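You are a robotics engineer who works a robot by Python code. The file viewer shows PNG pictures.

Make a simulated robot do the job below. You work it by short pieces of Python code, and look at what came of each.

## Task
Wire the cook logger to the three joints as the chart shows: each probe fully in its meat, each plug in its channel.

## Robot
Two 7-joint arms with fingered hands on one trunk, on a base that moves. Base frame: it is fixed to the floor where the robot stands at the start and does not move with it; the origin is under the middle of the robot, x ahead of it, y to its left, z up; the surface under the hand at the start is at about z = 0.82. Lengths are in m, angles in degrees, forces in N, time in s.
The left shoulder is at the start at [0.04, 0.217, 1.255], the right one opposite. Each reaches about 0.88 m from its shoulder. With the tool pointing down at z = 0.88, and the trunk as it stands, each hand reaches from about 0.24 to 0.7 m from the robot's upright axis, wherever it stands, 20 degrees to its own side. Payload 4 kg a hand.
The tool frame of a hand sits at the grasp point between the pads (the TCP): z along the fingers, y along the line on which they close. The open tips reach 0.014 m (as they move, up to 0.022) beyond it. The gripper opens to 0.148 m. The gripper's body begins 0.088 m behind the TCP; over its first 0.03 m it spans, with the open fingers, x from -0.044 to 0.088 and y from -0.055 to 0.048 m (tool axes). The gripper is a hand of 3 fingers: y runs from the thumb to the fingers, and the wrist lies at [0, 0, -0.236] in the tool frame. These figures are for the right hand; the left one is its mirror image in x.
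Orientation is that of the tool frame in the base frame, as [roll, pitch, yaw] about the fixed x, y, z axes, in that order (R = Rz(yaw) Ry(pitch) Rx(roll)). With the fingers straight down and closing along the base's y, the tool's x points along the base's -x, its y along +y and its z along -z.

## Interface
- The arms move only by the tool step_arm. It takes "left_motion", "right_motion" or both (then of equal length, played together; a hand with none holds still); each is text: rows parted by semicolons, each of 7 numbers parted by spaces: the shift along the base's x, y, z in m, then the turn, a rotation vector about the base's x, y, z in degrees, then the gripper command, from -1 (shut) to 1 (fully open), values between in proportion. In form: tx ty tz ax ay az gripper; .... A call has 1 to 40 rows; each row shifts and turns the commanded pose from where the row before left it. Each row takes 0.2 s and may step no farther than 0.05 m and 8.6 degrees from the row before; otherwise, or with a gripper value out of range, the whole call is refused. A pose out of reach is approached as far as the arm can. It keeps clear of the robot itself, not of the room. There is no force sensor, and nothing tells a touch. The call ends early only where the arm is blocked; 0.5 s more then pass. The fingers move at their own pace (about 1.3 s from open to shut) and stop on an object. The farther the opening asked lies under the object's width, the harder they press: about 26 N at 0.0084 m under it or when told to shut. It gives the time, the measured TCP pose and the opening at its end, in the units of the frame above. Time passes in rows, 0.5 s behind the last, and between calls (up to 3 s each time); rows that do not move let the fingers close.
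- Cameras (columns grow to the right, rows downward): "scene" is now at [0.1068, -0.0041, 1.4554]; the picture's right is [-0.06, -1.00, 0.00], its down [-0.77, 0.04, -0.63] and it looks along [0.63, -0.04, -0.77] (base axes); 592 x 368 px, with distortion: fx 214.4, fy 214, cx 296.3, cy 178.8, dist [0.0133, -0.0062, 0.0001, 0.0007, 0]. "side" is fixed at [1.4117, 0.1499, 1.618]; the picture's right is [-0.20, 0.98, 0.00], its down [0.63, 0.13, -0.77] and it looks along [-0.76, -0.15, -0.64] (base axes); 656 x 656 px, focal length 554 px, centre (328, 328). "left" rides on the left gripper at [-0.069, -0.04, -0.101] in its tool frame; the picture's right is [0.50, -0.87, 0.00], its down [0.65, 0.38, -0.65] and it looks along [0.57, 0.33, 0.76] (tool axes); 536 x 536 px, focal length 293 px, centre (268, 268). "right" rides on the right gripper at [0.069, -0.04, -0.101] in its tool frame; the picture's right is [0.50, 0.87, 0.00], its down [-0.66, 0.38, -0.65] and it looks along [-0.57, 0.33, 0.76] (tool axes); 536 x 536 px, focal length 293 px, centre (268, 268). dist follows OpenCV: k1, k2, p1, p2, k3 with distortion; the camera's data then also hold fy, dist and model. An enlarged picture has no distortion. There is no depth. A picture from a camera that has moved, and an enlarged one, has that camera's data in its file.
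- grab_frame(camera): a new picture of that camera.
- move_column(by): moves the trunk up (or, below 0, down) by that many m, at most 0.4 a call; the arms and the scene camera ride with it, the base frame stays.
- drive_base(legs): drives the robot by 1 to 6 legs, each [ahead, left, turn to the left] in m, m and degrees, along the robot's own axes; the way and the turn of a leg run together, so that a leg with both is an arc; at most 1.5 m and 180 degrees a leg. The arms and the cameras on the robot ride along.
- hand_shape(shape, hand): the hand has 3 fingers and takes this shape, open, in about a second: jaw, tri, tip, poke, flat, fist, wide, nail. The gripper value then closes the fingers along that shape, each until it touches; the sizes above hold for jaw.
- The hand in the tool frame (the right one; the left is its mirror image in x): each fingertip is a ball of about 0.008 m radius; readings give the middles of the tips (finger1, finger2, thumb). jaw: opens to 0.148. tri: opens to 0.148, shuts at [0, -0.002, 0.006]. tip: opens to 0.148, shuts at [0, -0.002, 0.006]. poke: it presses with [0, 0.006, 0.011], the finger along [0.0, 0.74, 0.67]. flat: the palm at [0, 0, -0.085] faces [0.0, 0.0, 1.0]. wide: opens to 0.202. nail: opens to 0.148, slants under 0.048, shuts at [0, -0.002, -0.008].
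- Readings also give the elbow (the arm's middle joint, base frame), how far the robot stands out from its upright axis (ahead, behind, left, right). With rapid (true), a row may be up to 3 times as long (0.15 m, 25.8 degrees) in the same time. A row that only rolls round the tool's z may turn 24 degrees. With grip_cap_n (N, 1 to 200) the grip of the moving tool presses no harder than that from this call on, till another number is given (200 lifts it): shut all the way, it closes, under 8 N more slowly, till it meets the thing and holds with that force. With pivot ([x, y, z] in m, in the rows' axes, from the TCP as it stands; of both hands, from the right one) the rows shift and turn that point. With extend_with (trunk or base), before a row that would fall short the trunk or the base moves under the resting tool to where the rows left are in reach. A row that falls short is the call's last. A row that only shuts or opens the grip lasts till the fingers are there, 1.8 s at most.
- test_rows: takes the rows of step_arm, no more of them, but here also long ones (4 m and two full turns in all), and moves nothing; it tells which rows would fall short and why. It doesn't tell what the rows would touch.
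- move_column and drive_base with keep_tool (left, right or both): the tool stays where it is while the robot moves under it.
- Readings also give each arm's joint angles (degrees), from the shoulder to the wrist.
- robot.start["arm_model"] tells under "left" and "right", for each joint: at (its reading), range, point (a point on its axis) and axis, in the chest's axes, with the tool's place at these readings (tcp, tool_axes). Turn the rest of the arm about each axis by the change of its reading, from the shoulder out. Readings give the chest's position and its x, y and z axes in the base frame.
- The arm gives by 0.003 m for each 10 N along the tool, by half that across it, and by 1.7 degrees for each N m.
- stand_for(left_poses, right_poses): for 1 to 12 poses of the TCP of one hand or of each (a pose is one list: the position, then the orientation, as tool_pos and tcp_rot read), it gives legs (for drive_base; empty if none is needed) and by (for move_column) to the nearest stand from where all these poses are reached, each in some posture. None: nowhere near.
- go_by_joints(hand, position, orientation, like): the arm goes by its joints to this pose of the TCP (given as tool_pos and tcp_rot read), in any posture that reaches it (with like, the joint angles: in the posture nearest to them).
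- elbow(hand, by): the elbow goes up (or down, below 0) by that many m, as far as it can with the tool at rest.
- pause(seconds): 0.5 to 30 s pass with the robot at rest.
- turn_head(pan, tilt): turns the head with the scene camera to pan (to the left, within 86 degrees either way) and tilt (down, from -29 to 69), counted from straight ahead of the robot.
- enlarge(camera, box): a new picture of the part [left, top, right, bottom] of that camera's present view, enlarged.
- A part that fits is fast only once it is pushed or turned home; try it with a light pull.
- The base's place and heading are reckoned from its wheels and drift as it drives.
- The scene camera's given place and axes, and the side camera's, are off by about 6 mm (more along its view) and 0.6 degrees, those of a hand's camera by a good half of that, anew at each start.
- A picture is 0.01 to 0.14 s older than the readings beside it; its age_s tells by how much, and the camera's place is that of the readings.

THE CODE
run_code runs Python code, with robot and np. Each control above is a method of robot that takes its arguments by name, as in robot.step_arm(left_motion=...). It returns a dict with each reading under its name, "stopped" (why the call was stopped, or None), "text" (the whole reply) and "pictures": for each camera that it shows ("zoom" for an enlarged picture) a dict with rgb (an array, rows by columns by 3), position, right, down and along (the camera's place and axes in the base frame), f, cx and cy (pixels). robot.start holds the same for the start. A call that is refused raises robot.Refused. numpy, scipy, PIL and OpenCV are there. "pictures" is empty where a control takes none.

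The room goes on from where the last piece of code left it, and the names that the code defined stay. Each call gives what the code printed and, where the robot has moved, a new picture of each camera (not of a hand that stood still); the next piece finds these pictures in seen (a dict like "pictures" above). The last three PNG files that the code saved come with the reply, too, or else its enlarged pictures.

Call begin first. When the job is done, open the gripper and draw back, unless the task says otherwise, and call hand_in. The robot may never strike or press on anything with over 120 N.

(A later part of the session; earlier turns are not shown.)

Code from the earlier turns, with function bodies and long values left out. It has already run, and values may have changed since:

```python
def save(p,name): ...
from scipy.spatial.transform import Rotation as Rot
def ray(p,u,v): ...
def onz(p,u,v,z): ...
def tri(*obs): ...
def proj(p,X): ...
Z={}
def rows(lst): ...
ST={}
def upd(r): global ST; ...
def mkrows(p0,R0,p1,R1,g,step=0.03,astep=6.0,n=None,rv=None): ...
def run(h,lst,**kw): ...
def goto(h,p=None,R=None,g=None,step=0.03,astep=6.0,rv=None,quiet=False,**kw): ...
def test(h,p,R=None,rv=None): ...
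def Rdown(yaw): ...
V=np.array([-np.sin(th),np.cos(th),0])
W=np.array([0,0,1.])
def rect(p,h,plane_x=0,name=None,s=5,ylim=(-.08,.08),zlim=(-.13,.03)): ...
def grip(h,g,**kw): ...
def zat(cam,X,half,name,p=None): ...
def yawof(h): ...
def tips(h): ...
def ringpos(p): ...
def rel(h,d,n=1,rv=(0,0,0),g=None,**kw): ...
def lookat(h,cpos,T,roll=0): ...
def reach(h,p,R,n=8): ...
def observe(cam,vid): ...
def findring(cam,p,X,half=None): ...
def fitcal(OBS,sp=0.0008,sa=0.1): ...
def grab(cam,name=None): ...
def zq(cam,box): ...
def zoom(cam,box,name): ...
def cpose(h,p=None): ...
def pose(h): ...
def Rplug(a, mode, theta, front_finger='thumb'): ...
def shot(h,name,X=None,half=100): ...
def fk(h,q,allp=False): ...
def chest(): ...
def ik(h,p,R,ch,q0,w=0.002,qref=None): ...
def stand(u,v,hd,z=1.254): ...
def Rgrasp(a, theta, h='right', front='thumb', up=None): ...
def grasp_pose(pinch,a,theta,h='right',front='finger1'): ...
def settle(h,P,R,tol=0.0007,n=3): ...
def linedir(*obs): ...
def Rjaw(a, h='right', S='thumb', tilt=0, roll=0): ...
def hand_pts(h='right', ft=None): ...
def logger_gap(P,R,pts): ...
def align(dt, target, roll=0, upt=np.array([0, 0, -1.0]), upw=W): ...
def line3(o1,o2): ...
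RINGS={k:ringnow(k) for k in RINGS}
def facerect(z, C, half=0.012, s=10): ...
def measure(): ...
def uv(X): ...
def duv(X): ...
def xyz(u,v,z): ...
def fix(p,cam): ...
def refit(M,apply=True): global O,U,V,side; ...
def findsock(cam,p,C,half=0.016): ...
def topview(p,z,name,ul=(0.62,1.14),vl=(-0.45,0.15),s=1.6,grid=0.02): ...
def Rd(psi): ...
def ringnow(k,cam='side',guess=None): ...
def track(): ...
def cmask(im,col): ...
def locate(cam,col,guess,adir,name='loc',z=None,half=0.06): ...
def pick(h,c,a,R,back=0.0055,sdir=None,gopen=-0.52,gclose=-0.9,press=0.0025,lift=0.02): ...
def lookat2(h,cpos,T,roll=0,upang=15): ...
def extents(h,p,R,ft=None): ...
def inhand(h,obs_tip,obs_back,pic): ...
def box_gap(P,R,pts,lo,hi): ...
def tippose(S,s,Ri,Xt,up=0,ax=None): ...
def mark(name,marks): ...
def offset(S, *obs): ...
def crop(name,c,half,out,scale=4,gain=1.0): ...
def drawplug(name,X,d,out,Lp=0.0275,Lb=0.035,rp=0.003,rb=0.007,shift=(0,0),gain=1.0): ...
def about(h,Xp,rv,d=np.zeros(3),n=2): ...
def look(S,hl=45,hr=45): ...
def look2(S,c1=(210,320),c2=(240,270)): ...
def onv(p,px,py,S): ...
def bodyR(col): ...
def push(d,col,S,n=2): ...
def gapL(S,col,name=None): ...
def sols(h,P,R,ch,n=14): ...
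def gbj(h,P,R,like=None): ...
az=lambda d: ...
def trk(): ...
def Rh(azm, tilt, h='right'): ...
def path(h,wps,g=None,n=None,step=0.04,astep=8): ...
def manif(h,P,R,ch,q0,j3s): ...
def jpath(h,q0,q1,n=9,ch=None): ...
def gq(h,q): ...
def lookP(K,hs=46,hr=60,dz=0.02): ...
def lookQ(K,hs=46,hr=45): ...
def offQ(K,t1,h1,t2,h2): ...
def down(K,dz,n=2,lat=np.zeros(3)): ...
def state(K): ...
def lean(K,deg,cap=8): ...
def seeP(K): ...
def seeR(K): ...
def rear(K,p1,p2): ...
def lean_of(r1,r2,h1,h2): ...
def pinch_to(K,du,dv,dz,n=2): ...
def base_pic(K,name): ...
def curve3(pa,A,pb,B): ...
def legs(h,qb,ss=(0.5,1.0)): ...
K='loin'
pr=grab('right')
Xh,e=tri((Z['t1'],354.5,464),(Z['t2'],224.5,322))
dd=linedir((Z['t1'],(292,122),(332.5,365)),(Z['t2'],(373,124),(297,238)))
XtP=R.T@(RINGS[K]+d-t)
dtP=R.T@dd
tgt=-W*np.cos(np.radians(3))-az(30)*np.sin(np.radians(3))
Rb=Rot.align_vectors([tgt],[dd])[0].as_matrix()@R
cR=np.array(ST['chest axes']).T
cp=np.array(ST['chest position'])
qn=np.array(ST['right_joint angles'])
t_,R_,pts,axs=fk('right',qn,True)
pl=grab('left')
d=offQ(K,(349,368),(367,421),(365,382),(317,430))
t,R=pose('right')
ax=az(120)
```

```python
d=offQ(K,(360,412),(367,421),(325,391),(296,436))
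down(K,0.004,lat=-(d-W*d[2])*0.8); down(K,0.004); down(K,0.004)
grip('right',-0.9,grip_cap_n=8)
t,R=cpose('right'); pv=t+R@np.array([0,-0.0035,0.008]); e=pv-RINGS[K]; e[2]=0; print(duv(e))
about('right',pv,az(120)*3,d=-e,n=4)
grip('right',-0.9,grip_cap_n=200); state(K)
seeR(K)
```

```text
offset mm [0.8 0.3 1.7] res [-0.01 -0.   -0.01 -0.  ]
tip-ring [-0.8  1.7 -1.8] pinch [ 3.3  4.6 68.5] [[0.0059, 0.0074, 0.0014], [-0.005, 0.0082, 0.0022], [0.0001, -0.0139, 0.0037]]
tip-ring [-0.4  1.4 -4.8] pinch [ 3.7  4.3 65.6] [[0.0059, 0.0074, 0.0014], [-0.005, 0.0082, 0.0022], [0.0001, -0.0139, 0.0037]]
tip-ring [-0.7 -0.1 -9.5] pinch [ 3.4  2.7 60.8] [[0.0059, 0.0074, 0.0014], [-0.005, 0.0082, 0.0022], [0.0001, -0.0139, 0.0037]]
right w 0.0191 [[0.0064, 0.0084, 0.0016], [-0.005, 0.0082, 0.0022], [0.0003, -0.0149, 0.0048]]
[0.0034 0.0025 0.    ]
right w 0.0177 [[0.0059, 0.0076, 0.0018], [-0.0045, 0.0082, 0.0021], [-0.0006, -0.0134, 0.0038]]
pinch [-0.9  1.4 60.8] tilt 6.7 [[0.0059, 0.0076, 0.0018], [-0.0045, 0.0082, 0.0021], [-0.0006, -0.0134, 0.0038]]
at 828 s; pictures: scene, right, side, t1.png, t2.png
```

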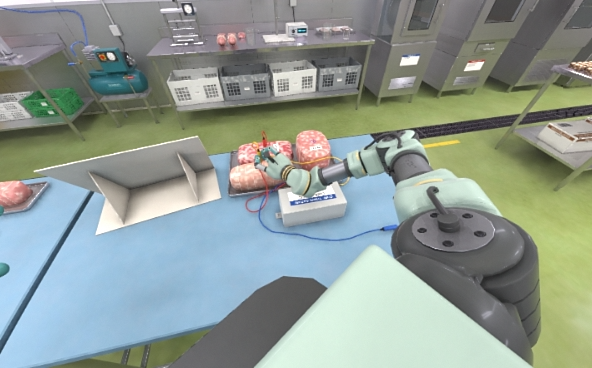

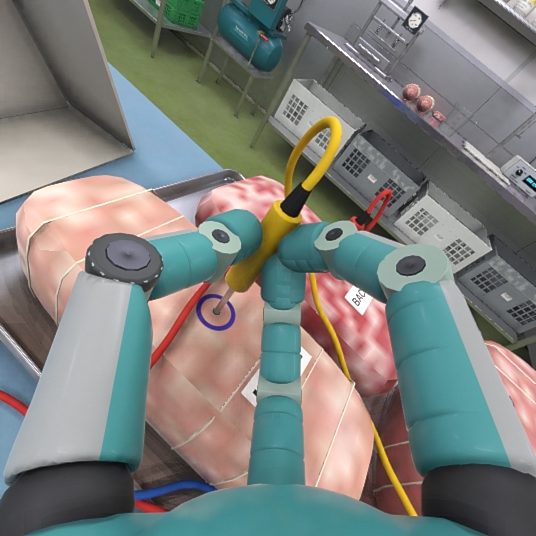

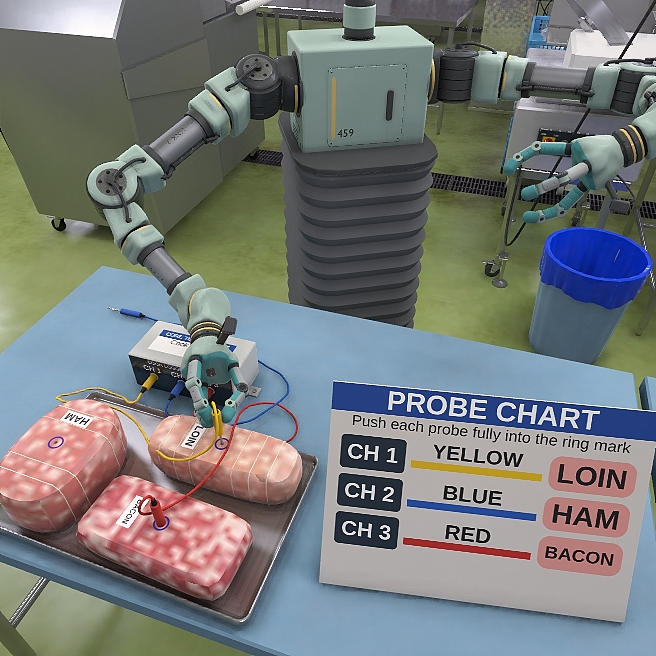

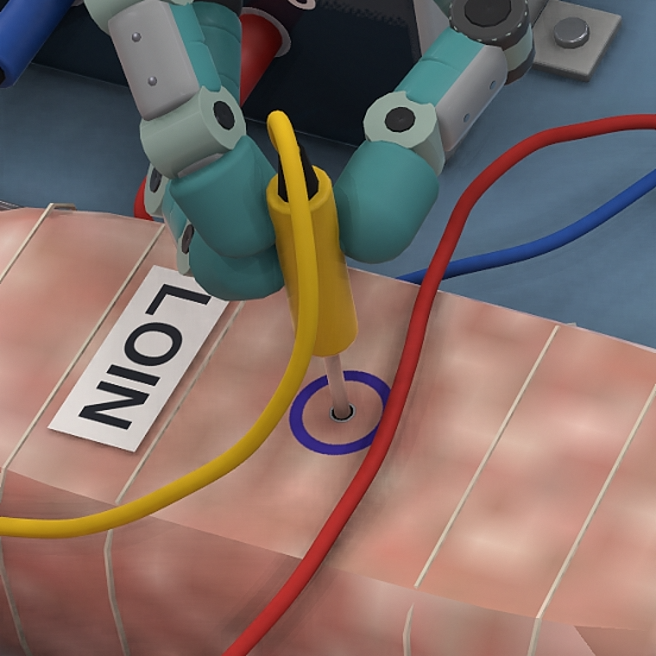

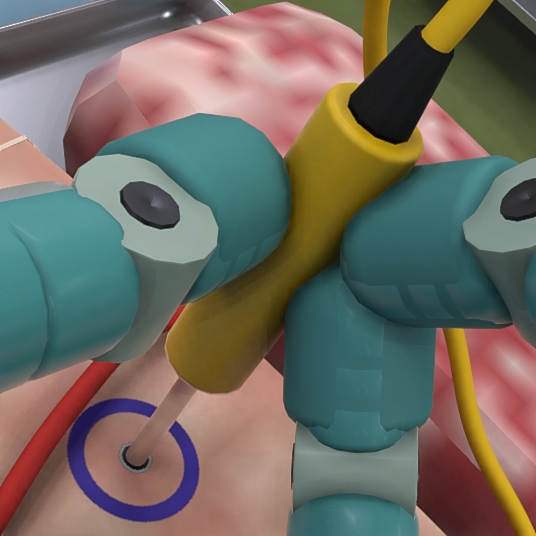

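```python
dr=lean_of((299,188),(375,121),(342,413),(135,458))
lat=-(dr-W*dr[2])*0.75
rel('right',lat,n=1); state(K)
for i in range(3): rel('right',-W*0.004,n=2); state(K)
seeR(K)
```

```text
[0.0012, 0.0012] [0.001, 0.001] rear-hole [ 2.8  1.8 79.3] hole [ 0.8934 -0.0315  0.899 ] axis crosses tool x=0 at [ 0.  -2.8  9.6] from rear 19.5
pinch [-1.   0.  60.9] tilt 6.6 [[0.0059, 0.0076, 0.0018], [-0.0045, 0.0082, 0.0021], [-0.0006, -0.0134, 0.0038]]
pinch [-2.3 -1.1 56.9] tilt 6.6 [[0.0059, 0.0076, 0.0018], [-0.0045, 0.0082, 0.0021], [-0.0006, -0.0134, 0.0038]]
pinch [-4.  -0.2 52.3] tilt 6.5 [[0.0059, 0.0076, 0.0018], [-0.0042, 0.0079, 0.0023], [-0.0006, -0.0134, 0.0038]]
pinch [-3.7  0.1 48.9] tilt 6.6 [[0.0059, 0.0076, 0.0018], [-0.0042, 0.0079, 0.0023], [-0.0006, -0.0134, 0.0038]]
at 831 s; pictures: scene, right, side, t1.png, t2.png
```

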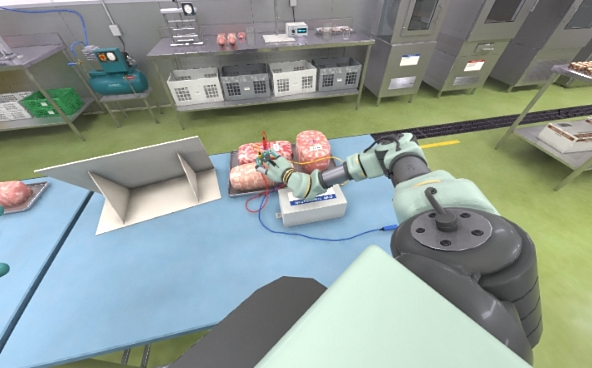

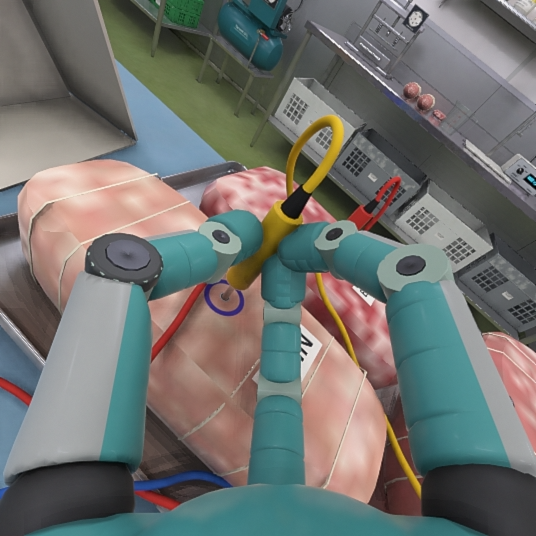

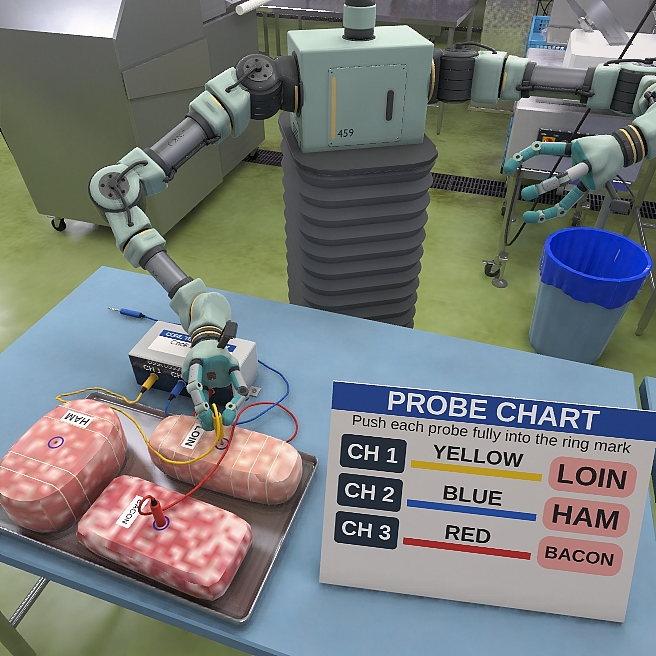

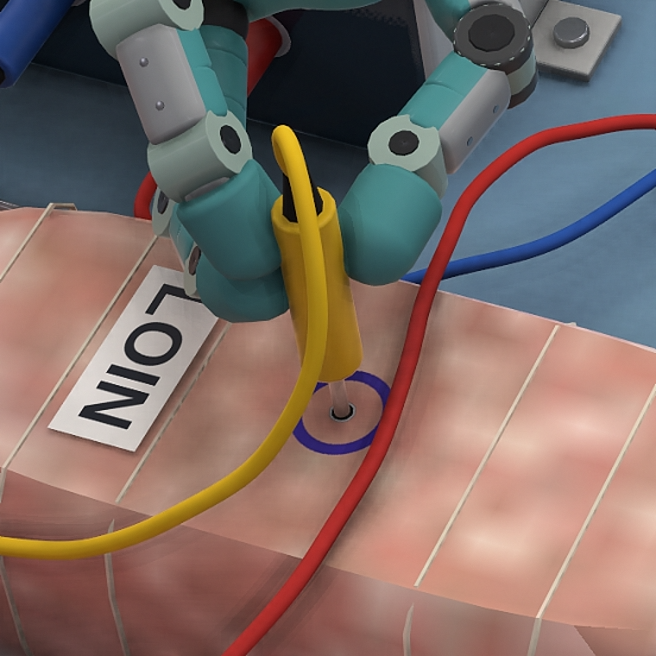

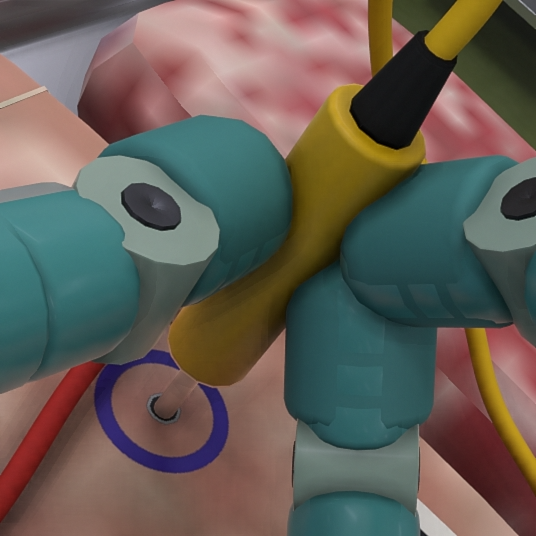

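```python
grip('right',-0.9,grip_cap_n=4)
t,R=cpose('right'); pv=t+R@np.array([0,-0.0035,0.008])
about('right',pv,az(120)*7,n=3)
grip('right',-0.62,grip_cap_n=200)
about('right',pv,az(120)*7,d=W*0.003+az(30)*0.001,n=3); state(K)
seeR(K)
```

```text
right w 0.0159 [[0.0067, 0.0074, 0.0036], [-0.0054, 0.0086, 0.0036], [-0.0002, -0.0149, 0.0057]]
right w 0.0275 [[0.0172, 0.0114, 0.0047], [-0.0178, 0.0113, 0.0055], [0.0001, -0.0218, 0.0052]]
pinch [-1.5 -1.2 52.1] tilt 20.9 [[0.018, 0.0111, 0.006], [-0.0187, 0.0099, 0.0056], [0.0001, -0.0218, 0.0052]]
at 836 s; pictures: scene, right, side, t1.png, t2.png
```

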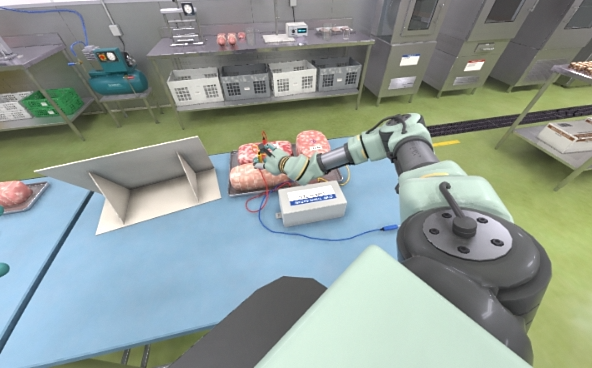

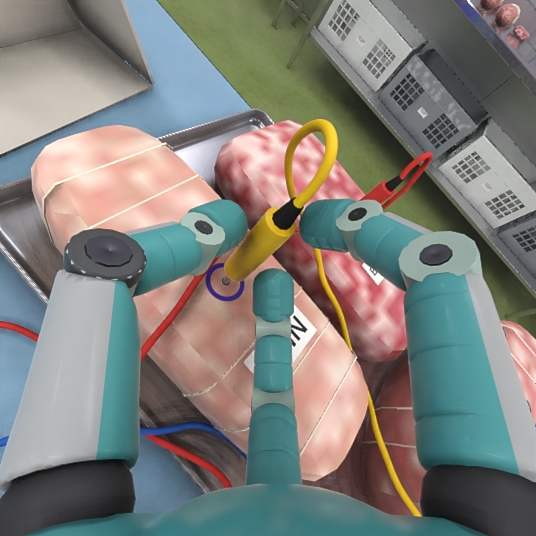

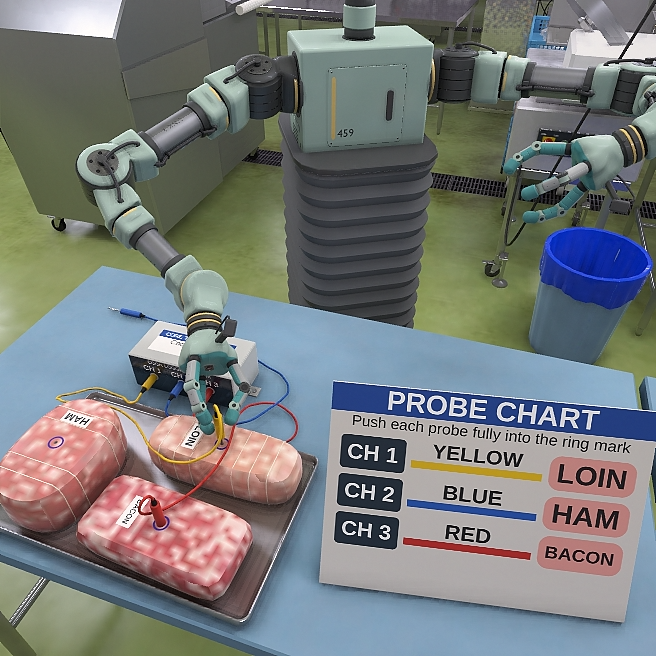

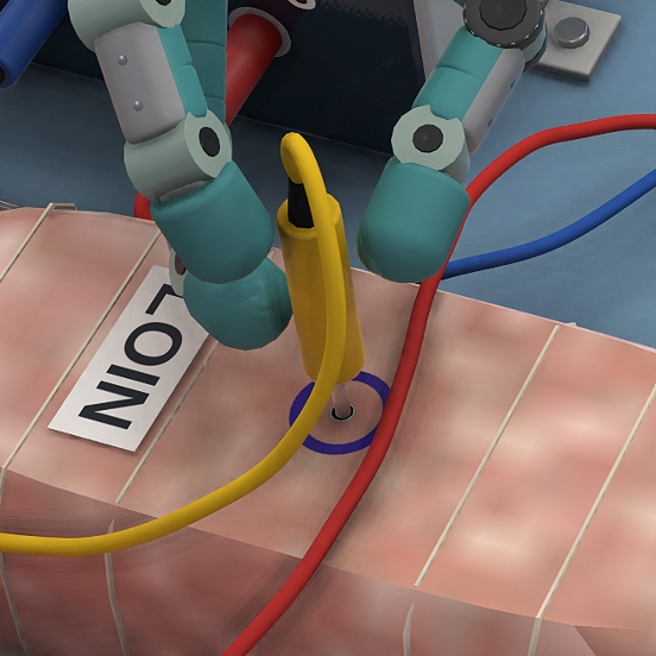

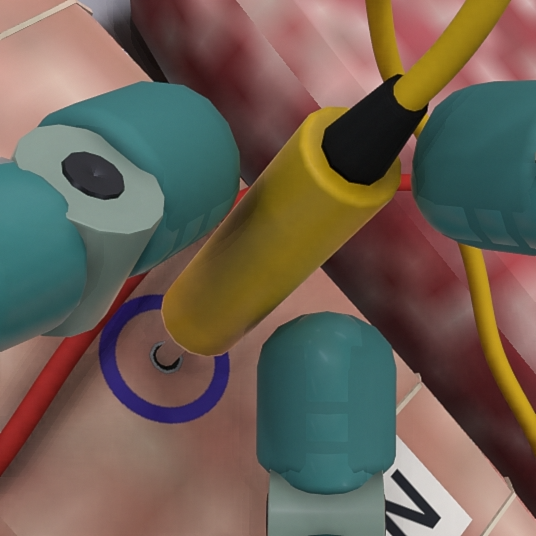

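```python
def regrasp(K,r1,r2,h1,h2,zt=7.2,yt=-4.2,fr=14.0):
    Xr,e=tri((Z['t1'],*r1),(Z['t2'],*r2)); Xh,e2=tri((Z['t1'],*h1),(Z['t2'],*h2))
    lean_of(r1,r2,h1,h2)
    t,R=cpose('right'); a_=(Xr-Xh)/np.linalg.norm(Xr-Xh)
    Q=Xr-a_*fr/1000; mv=Q-(t+R@np.array([0,yt,zt])/1000); print('move',np.round(duv(mv)*1000,1))
    rel('right',mv,n=2); state(K)
regrasp(K,(309,216),(350,157),(342,413),(166,357))
grip('right',-0.9,grip_cap_n=6)
grip('right',-0.9,grip_cap_n=200); state(K)
for i in range(3): rel('right',-W*0.004,n=2); state(K)
seeR(K)
```

```text
[0.0007, 0.0007] [0.0005, 0.0005] rear-hole [ 0.   1.1 67.2] hole [ 0.8935 -0.032   0.899 ] axis crosses tool x=0 at [-0.  -4.9  9.4] from rear 16.9
move [1.5 1.7 2.1]
pinch [-0.3  0.7 53.8] tilt 20.7 [[0.018, 0.0111, 0.006], [-0.0187, 0.0099, 0.0056], [0.0001, -0.0218, 0.0052]]
right w 0.0197 [[0.0117, 0.0083, 0.0046], [-0.0123, 0.0091, 0.0051], [0.0002, -0.0169, 0.005]]
right w 0.0175 [[0.0068, 0.0064, 0.0023], [-0.0067, 0.006, 0.002], [-0.0007, -0.0163, 0.0054]]
pinch [ 0.4  1.1 53.7] tilt 20.8 [[0.0068, 0.0064, 0.0023], [-0.0067, 0.006, 0.002], [-0.0007, -0.0163, 0.0054]]
pinch [ 0.6  1.9 53.4] tilt 20.7 [[0.0065, 0.0059, 0.0025], [-0.0057, 0.0063, 0.0017], [-0.0007, -0.0163, 0.0054]]
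pinch [ 1.9  1.4 52.8] tilt 20.4 [[0.0083, 0.0054, 0.0033], [-0.0057, 0.0063, 0.0017], [-0.0007, -0.0163, 0.0054]]
pinch [ 2.2  0.2 47.9] tilt 20.5 [[0.0083, 0.0054, 0.0033], [-0.0061, 0.0052, 0.002], [-0.0007, -0.0163, 0.0054]]
at 841 s; pictures: scene, right, side, t1.png, t2.png
```

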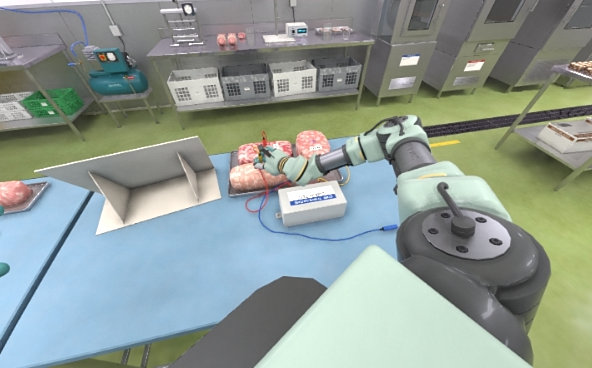

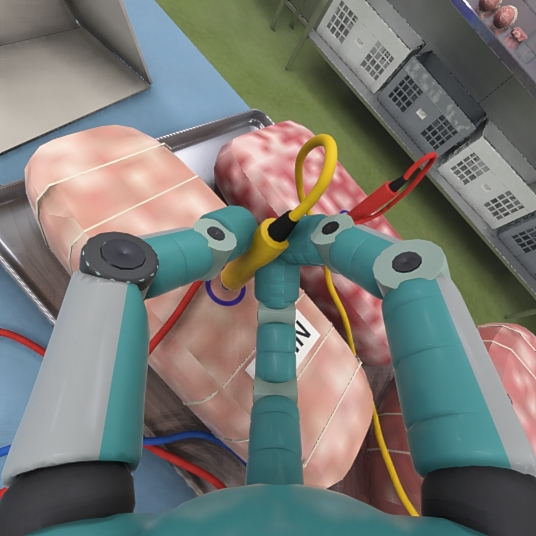

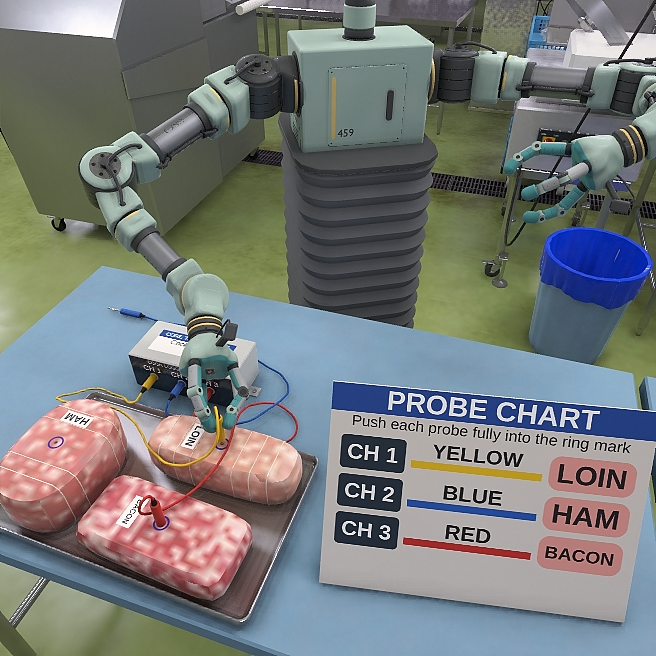

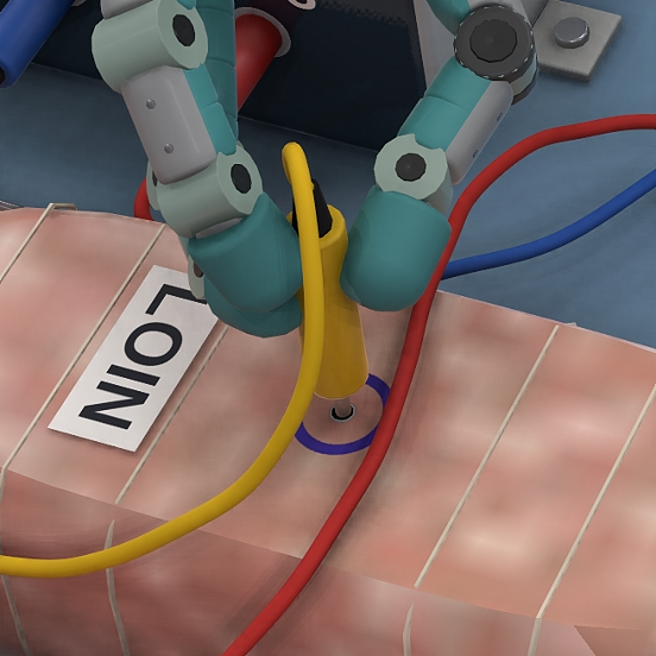

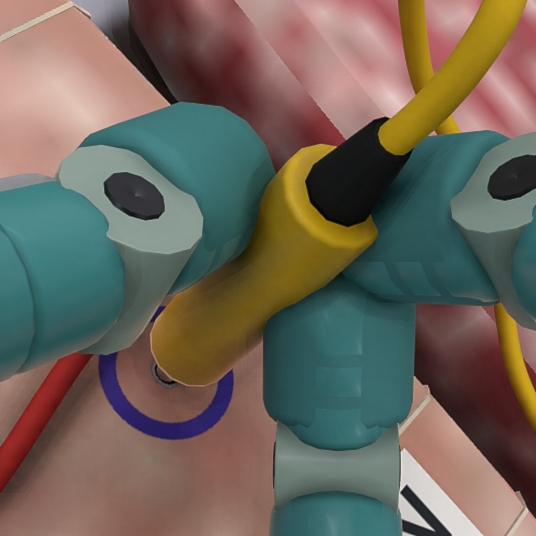

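```python
for i in range(3): rel('right',-W*0.004,n=2); state(K)
base_pic(K,'c1')
rel('right',-W*0.003,n=2); state(K); base_pic(K,'c2')
rel('right',-W*0.003,n=2); state(K); base_pic(K,'c3')
```

```text
pinch [ 2.5  0.6 43.9] tilt 20.3 [[0.0083, 0.0054, 0.0033], [-0.0061, 0.0052, 0.002], [-0.0008, -0.0167, 0.0051]]
pinch [ 0.4  1.2 39.2] tilt 20.4 [[0.0083, 0.0054, 0.0033], [-0.0061, 0.0052, 0.002], [-0.0008, -0.0167, 0.0051]]
pinch [ 1.1  1.8 35.5] tilt 20.4 [[0.0083, 0.0054, 0.0033], [-0.0061, 0.0052, 0.002], [0.0004, -0.0162, 0.0047]]
pinch [ 3.3 -0.4 34.6] tilt 20.2 [[0.0083, 0.0054, 0.0033], [-0.0061, 0.0052, 0.002], [0.0004, -0.0162, 0.0047]]
pinch [ 2.1  0.8 34.2] tilt 20.0 [[0.0083, 0.0054, 0.0033], [-0.0061, 0.0052, 0.002], [0.0004, -0.0162, 0.0047]]
at 846 s; pictures: scene, right, side, c1.png, c2.png, c3.png
```

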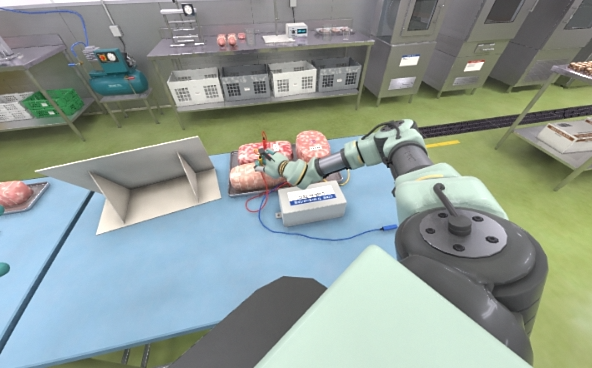

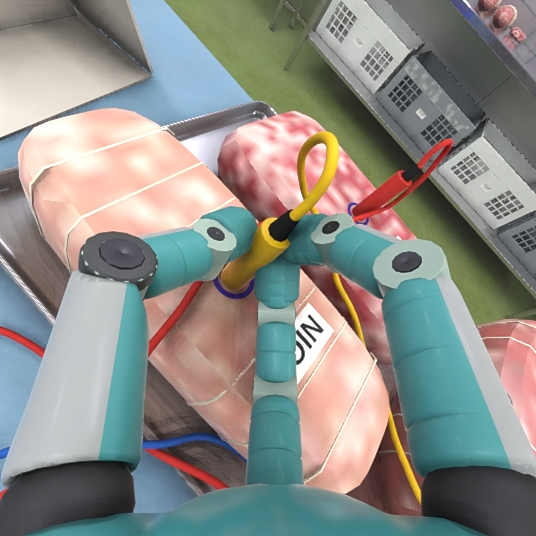

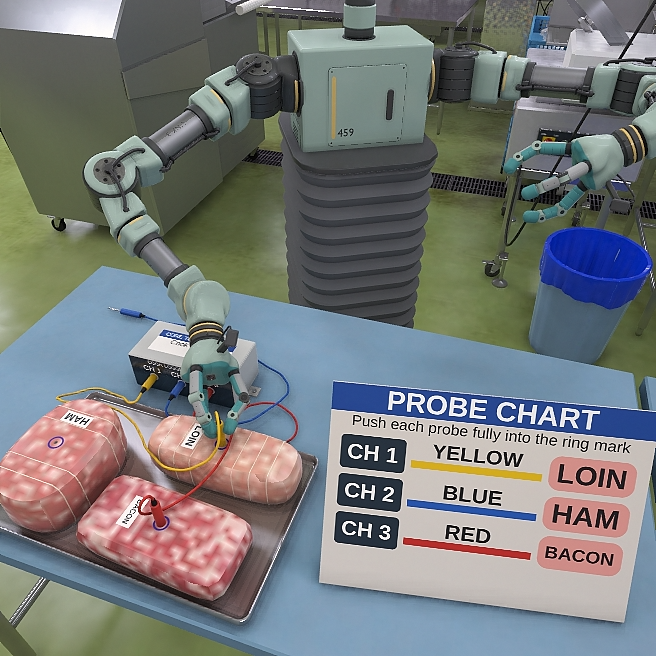

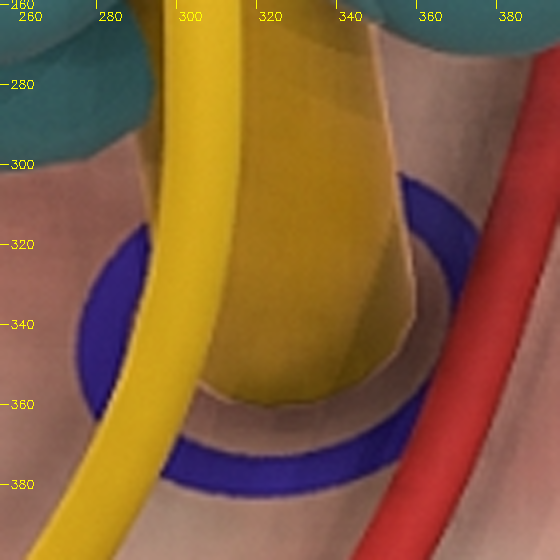

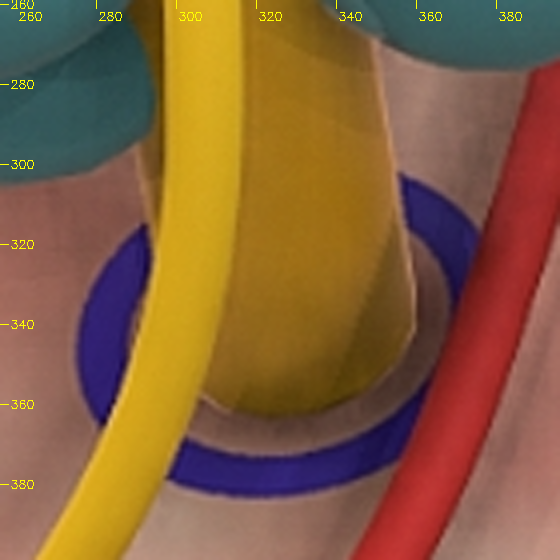

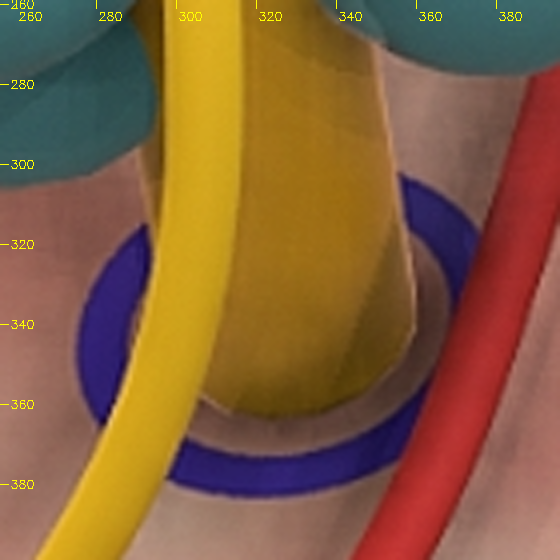

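```python
rel('right',W*0.0095,n=2); state(K)
grip('right',-0.9,grip_cap_n=3)
rel('right',W*0.005,n=2); state(K); base_pic(K,'c1')
grip('right',-0.55,grip_cap_n=200)
t,R=pose('right')
rel('right',-R[:,2]*0.03,n=3); state(K)
zat('right',RINGS[K]+W*0.02,90,'t2')
rel('right',-R[:,2]*0.03+W*0.07,n=4)
zat('side',xyz(0.92,-0.15,0.9),130,'s1')
```

```text
pinch [ 1.8 -0.7 35.1] tilt 20.8 [[0.0083, 0.0054, 0.0033], [-0.0061, 0.0052, 0.002], [0.0004, -0.0162, 0.0047]]
right w 0.0178 [[0.0089, 0.0061, 0.0047], [-0.0078, 0.0064, 0.0024], [0.0003, -0.0171, 0.0063]]
pinch [-0.2  0.9 41.8] tilt 20.8 [[0.014, 0.0068, 0.004], [-0.0132, 0.0082, 0.0066], [0.0003, -0.0171, 0.0063]]
right w 0.0331 [[0.0213, 0.0116, 0.0061], [-0.0211, 0.0123, 0.0056], [0.0003, -0.0253, 0.0069]]
pinch [-27.1 -14.4  50.6] tilt 20.7 [[0.0213, 0.0116, 0.0061], [-0.0211, 0.0123, 0.0056], [0.0003, -0.0253, 0.0069]]
at 854 s; pictures: scene, right, side, c1.png, t2.png, s1.png
```

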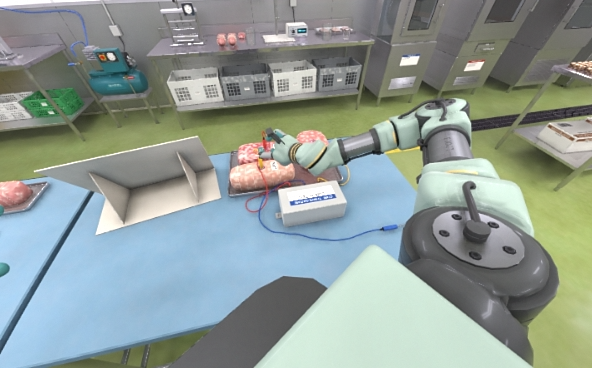

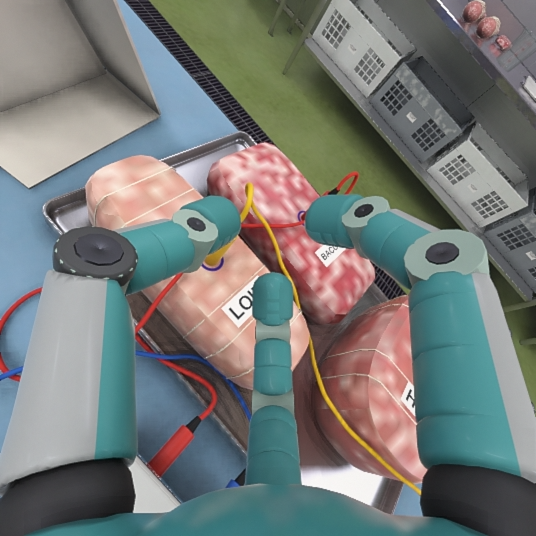

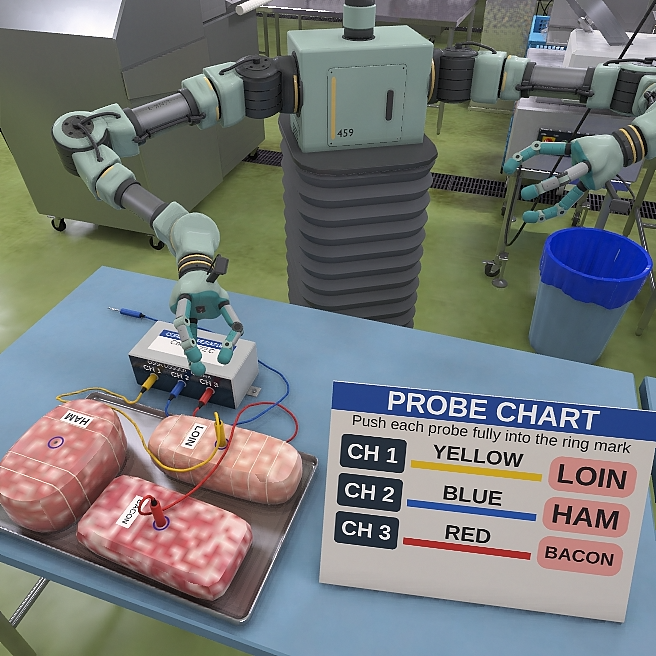

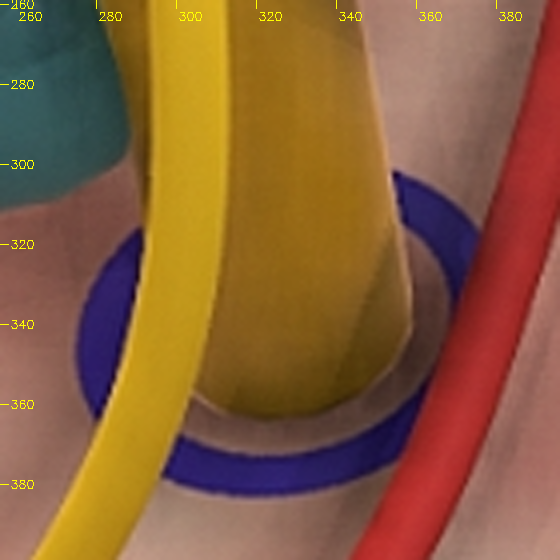

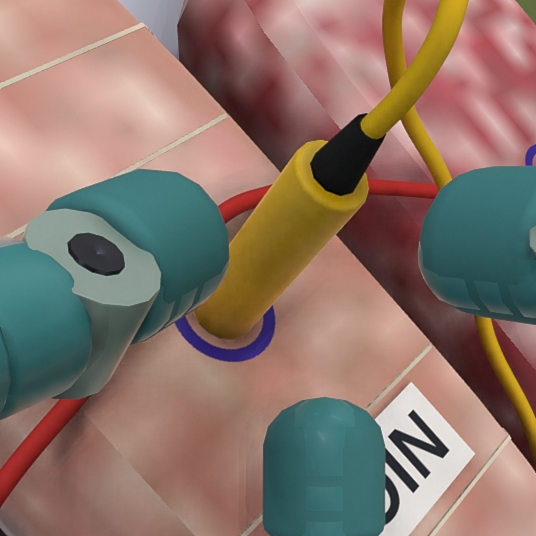

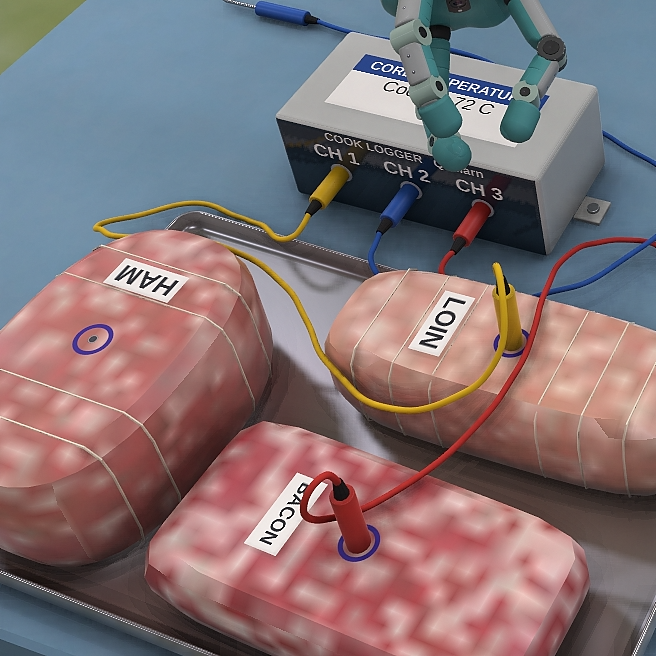

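```python
goto('right',xyz(0.84,-0.12,1.09),Rh(35,15),quiet=True)
goto('right',xyz(0.87,-0.30,1.11),Rh(28,8),g=-0.5)
cb,ab=locate('side','blue',xyz(0.58,-0.42,0.828),-V,'loc')
cR=np.array(ST['chest axes']).T; cp=np.array(ST['chest position']); qn=np.array(ST['right_joint angles']); print(qn)
PV,RV=xyz(0.64,-0.42,1.04),Rjaw(az(235))
qv=manif('right',PV,RV,(cp,cR),[78,100,-80,110,-128,110,-140],(-85,))[0][0]; print(np.round(qv))
jpath('right',qn,qv,n=7)
```

```text
right at [ 0.8374 -0.3861  1.109 ] err mm [ 0.   1.4 -1.7] deg [-0.2  0.1  0.5] w 0.0372
blue centre [ 0.5698 -0.4331  0.8274] dir [-0.0067 -1.      0.    ] len 55.7 wid 19.4
[  78.3   99.  -102.9  104.   -66.3  -20.2 -106.1]
[  86.  107.  -85.  111. -125.  111. -147.]
[ 0.86 -0.3   1.11] z [ 0.87  0.47 -0.14] needle [-0.12 -0.07 -0.99] elbow [ 0.44 -0.53  1.26]
[ 0.84 -0.28  1.08] z [ 0.76  0.54 -0.36] needle [-0.25 -0.27 -0.93] elbow [ 0.43 -0.54  1.26]
[ 0.81 -0.29  1.05] z [ 0.62  0.53 -0.58] needle [-0.34 -0.48 -0.81] elbow [ 0.42 -0.54  1.27]
[ 0.77 -0.31  1.03] z [ 0.48  0.44 -0.76] needle [-0.41 -0.66 -0.63] elbow [ 0.42 -0.54  1.27]
[ 0.73 -0.35  1.02] z [ 0.32  0.29 -0.9 ] needle [-0.46 -0.78 -0.42] elbow [ 0.41 -0.55  1.27]
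[ 0.69 -0.39  1.02] z [ 0.16  0.13 -0.98] needle [-0.52 -0.83 -0.2 ] elbow [ 0.4  -0.55  1.27]
[ 0.64 -0.42  1.04] z [-0. -0. -1.] needle [-0.57 -0.82 -0.  ] elbow [ 0.39 -0.55  1.27]
at 857 s; pictures: scene, right, side, loc.png
```

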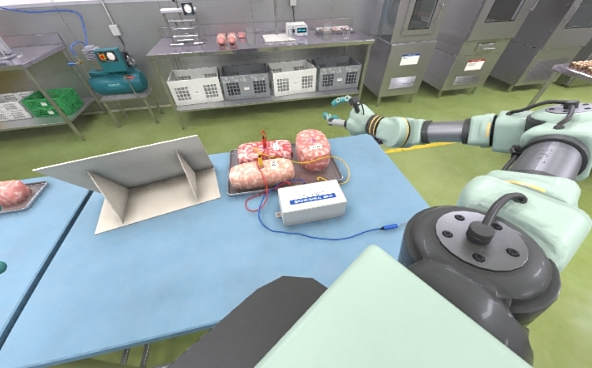

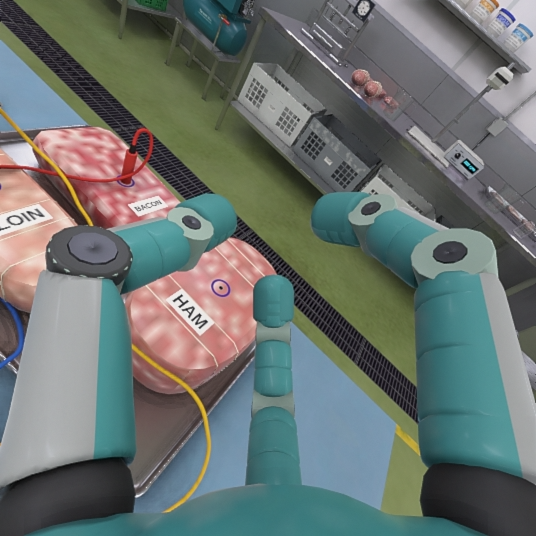

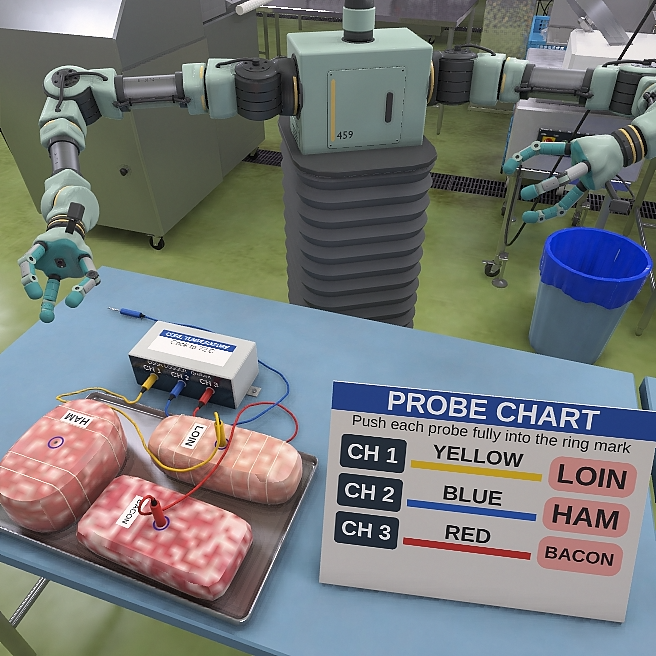

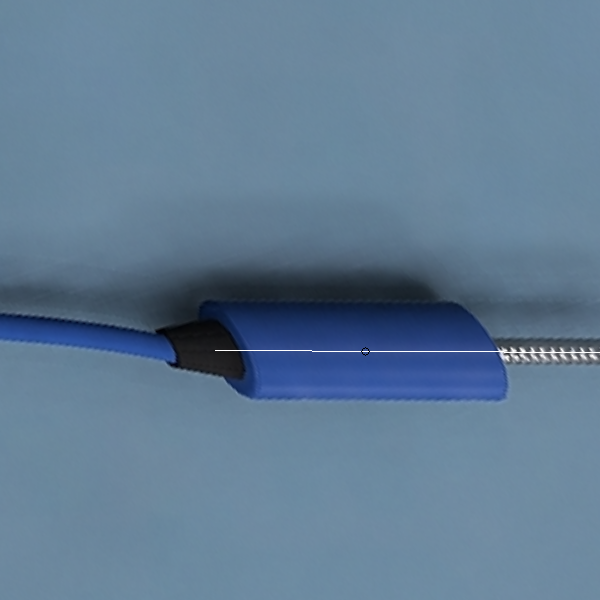

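```python
ok=legs('right',qv)
Rp=Rjaw(ab)
tt=robot.test_rows(right_motion=rows(path('right',[(cb+W*0.10,Rjaw(az(255))),(cb+W*0.045,Rp),(cb+W*0.005+V*0.009,Rp)],n=4)))['text']; print(tt)
if ok and tt.startswith('every'):
    goto('right',cb+W*0.10,Rjaw(az(255)),quiet=True); goto('right',cb+W*0.045,Rp)
    print(ST['right_joint angles'])
    cb,ab=locate('right','blue',cb,ab,'loc')
```

```text
None [73.2, 103.9, -86.3, 108.0, -91.8, 43.1, -127.5] [ 0.77  -0.312  1.031]
None [78.7, 108.0, -79.8, 111.2, -120.7, 106.6, -145.8] [ 0.639 -0.422  1.035]
every row is in reach
right fingertips at the last pose, as now bent (base frame): [[0.543, -0.458, 0.826], [0.538, -0.504, 0.826], [0.501, -0.477, 0.826]]
right at [ 0.5262 -0.4934  0.8737] err mm [ 0.8 -3.2  0.7] deg [-0.1  0.3 -0.1] w 0.0369
[76.5, 109.4, -113.7, 115.7, -120.9, 65.1, -158.2]
blue centre [ 0.5669 -0.4315  0.8274] dir [-0.0082 -1.      0.    ] len 52.4 wid 13.6
at 864 s; pictures: scene, right, side, loc.png
```

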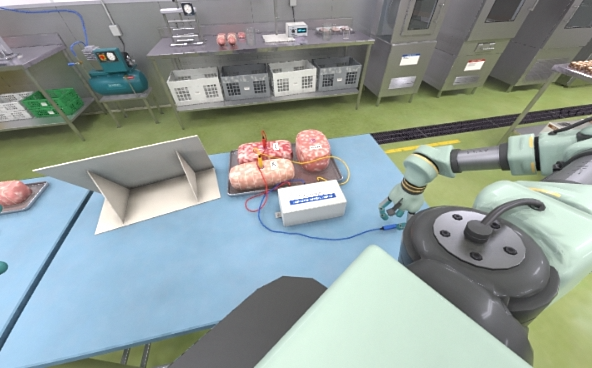

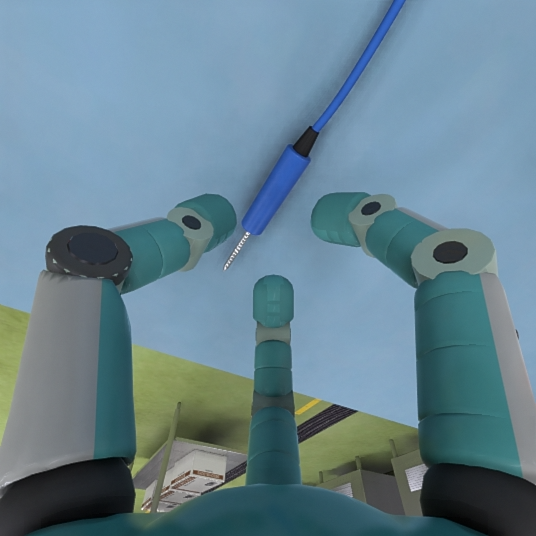

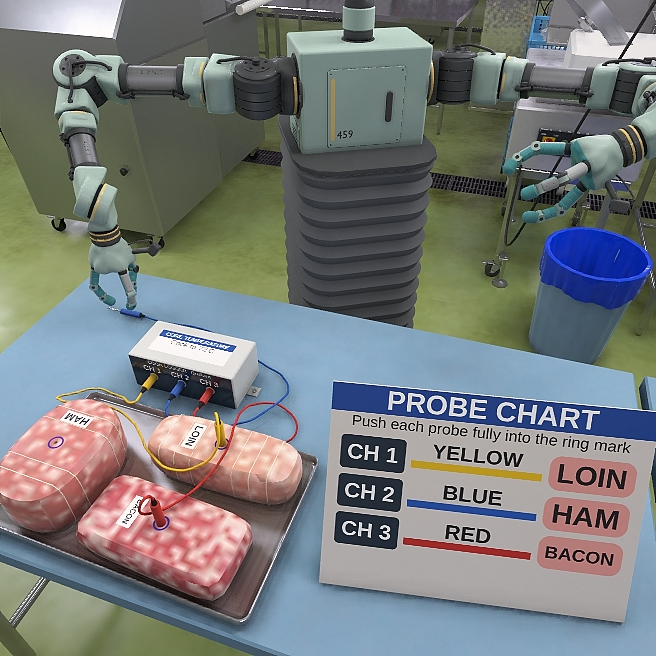

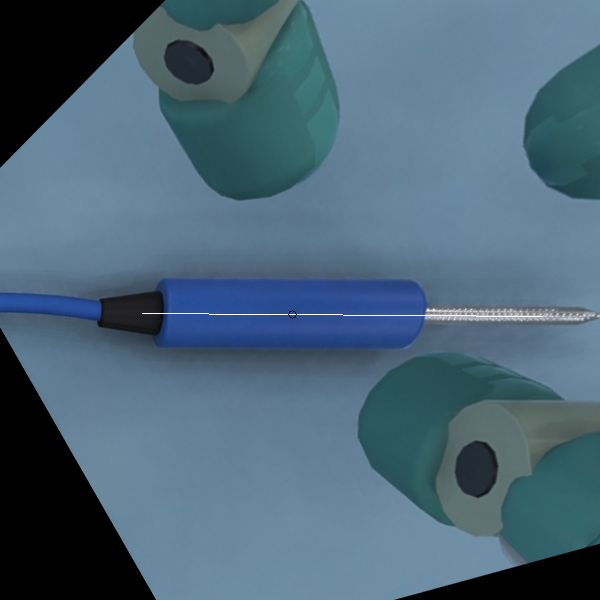

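```python
Rp=Rjaw(ab)
pick('right',cb,ab,Rp,back=0.009,gopen=-0.5,press=0.002)
shot('right','g1',half=100)
WP=[(xyz(0.57,-0.38,0.90),Rjaw(az(268))),(xyz(0.59,-0.24,0.99),Rjaw(az(268))),(xyz(0.61,-0.06,1.06),Rjaw(az(265)))]
tt=robot.test_rows(right_motion=rows(path('right',WP,n=6)))['text']; print(tt)
if tt.startswith('every') and 0.015<ST['right_width']<0.023:
    run('right',path('right',WP,step=0.025,astep=6))
print(ST['right_joint angles'],ST['right_fingertips'])
```

```text
right w 0.0369 [[0.0231, 0.0137, 0.0066], [-0.0228, 0.013, 0.0052], [0.0001, -0.0276, 0.0058]]
settled err [0.1 4.2 0.2] [ 0.1 -0.   0.1]
before last step [1.2 0.7 3.2]
down [0.8 1.5 0.1] [0.8288 0.83   0.8294]
right w 0.0209 [[0.0061, 0.0075, 0.0008], [-0.0062, 0.0067, 0.0011], [-0.0002, -0.0161, 0.0046]]
lifted 0.0204 [[0.0051, 0.0072, 0.001], [-0.0045, 0.0076, 0.0008], [0.0005, -0.0142, 0.0043]]
every row is in reach
right fingertips at the last pose, as now bent (base frame): [[0.611, -0.118, 1.061], [0.609, -0.128, 1.061], [0.588, -0.119, 1.058]]
[91.7, 56.8, -85.5, 126.1, -124.3, 115.8, -114.2] [[0.0051, 0.0072, 0.001], [-0.0045, 0.0076, 0.0008], [0.0005, -0.0142, 0.0043]]
at 875 s; pictures: scene, right, side, g1.png
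```

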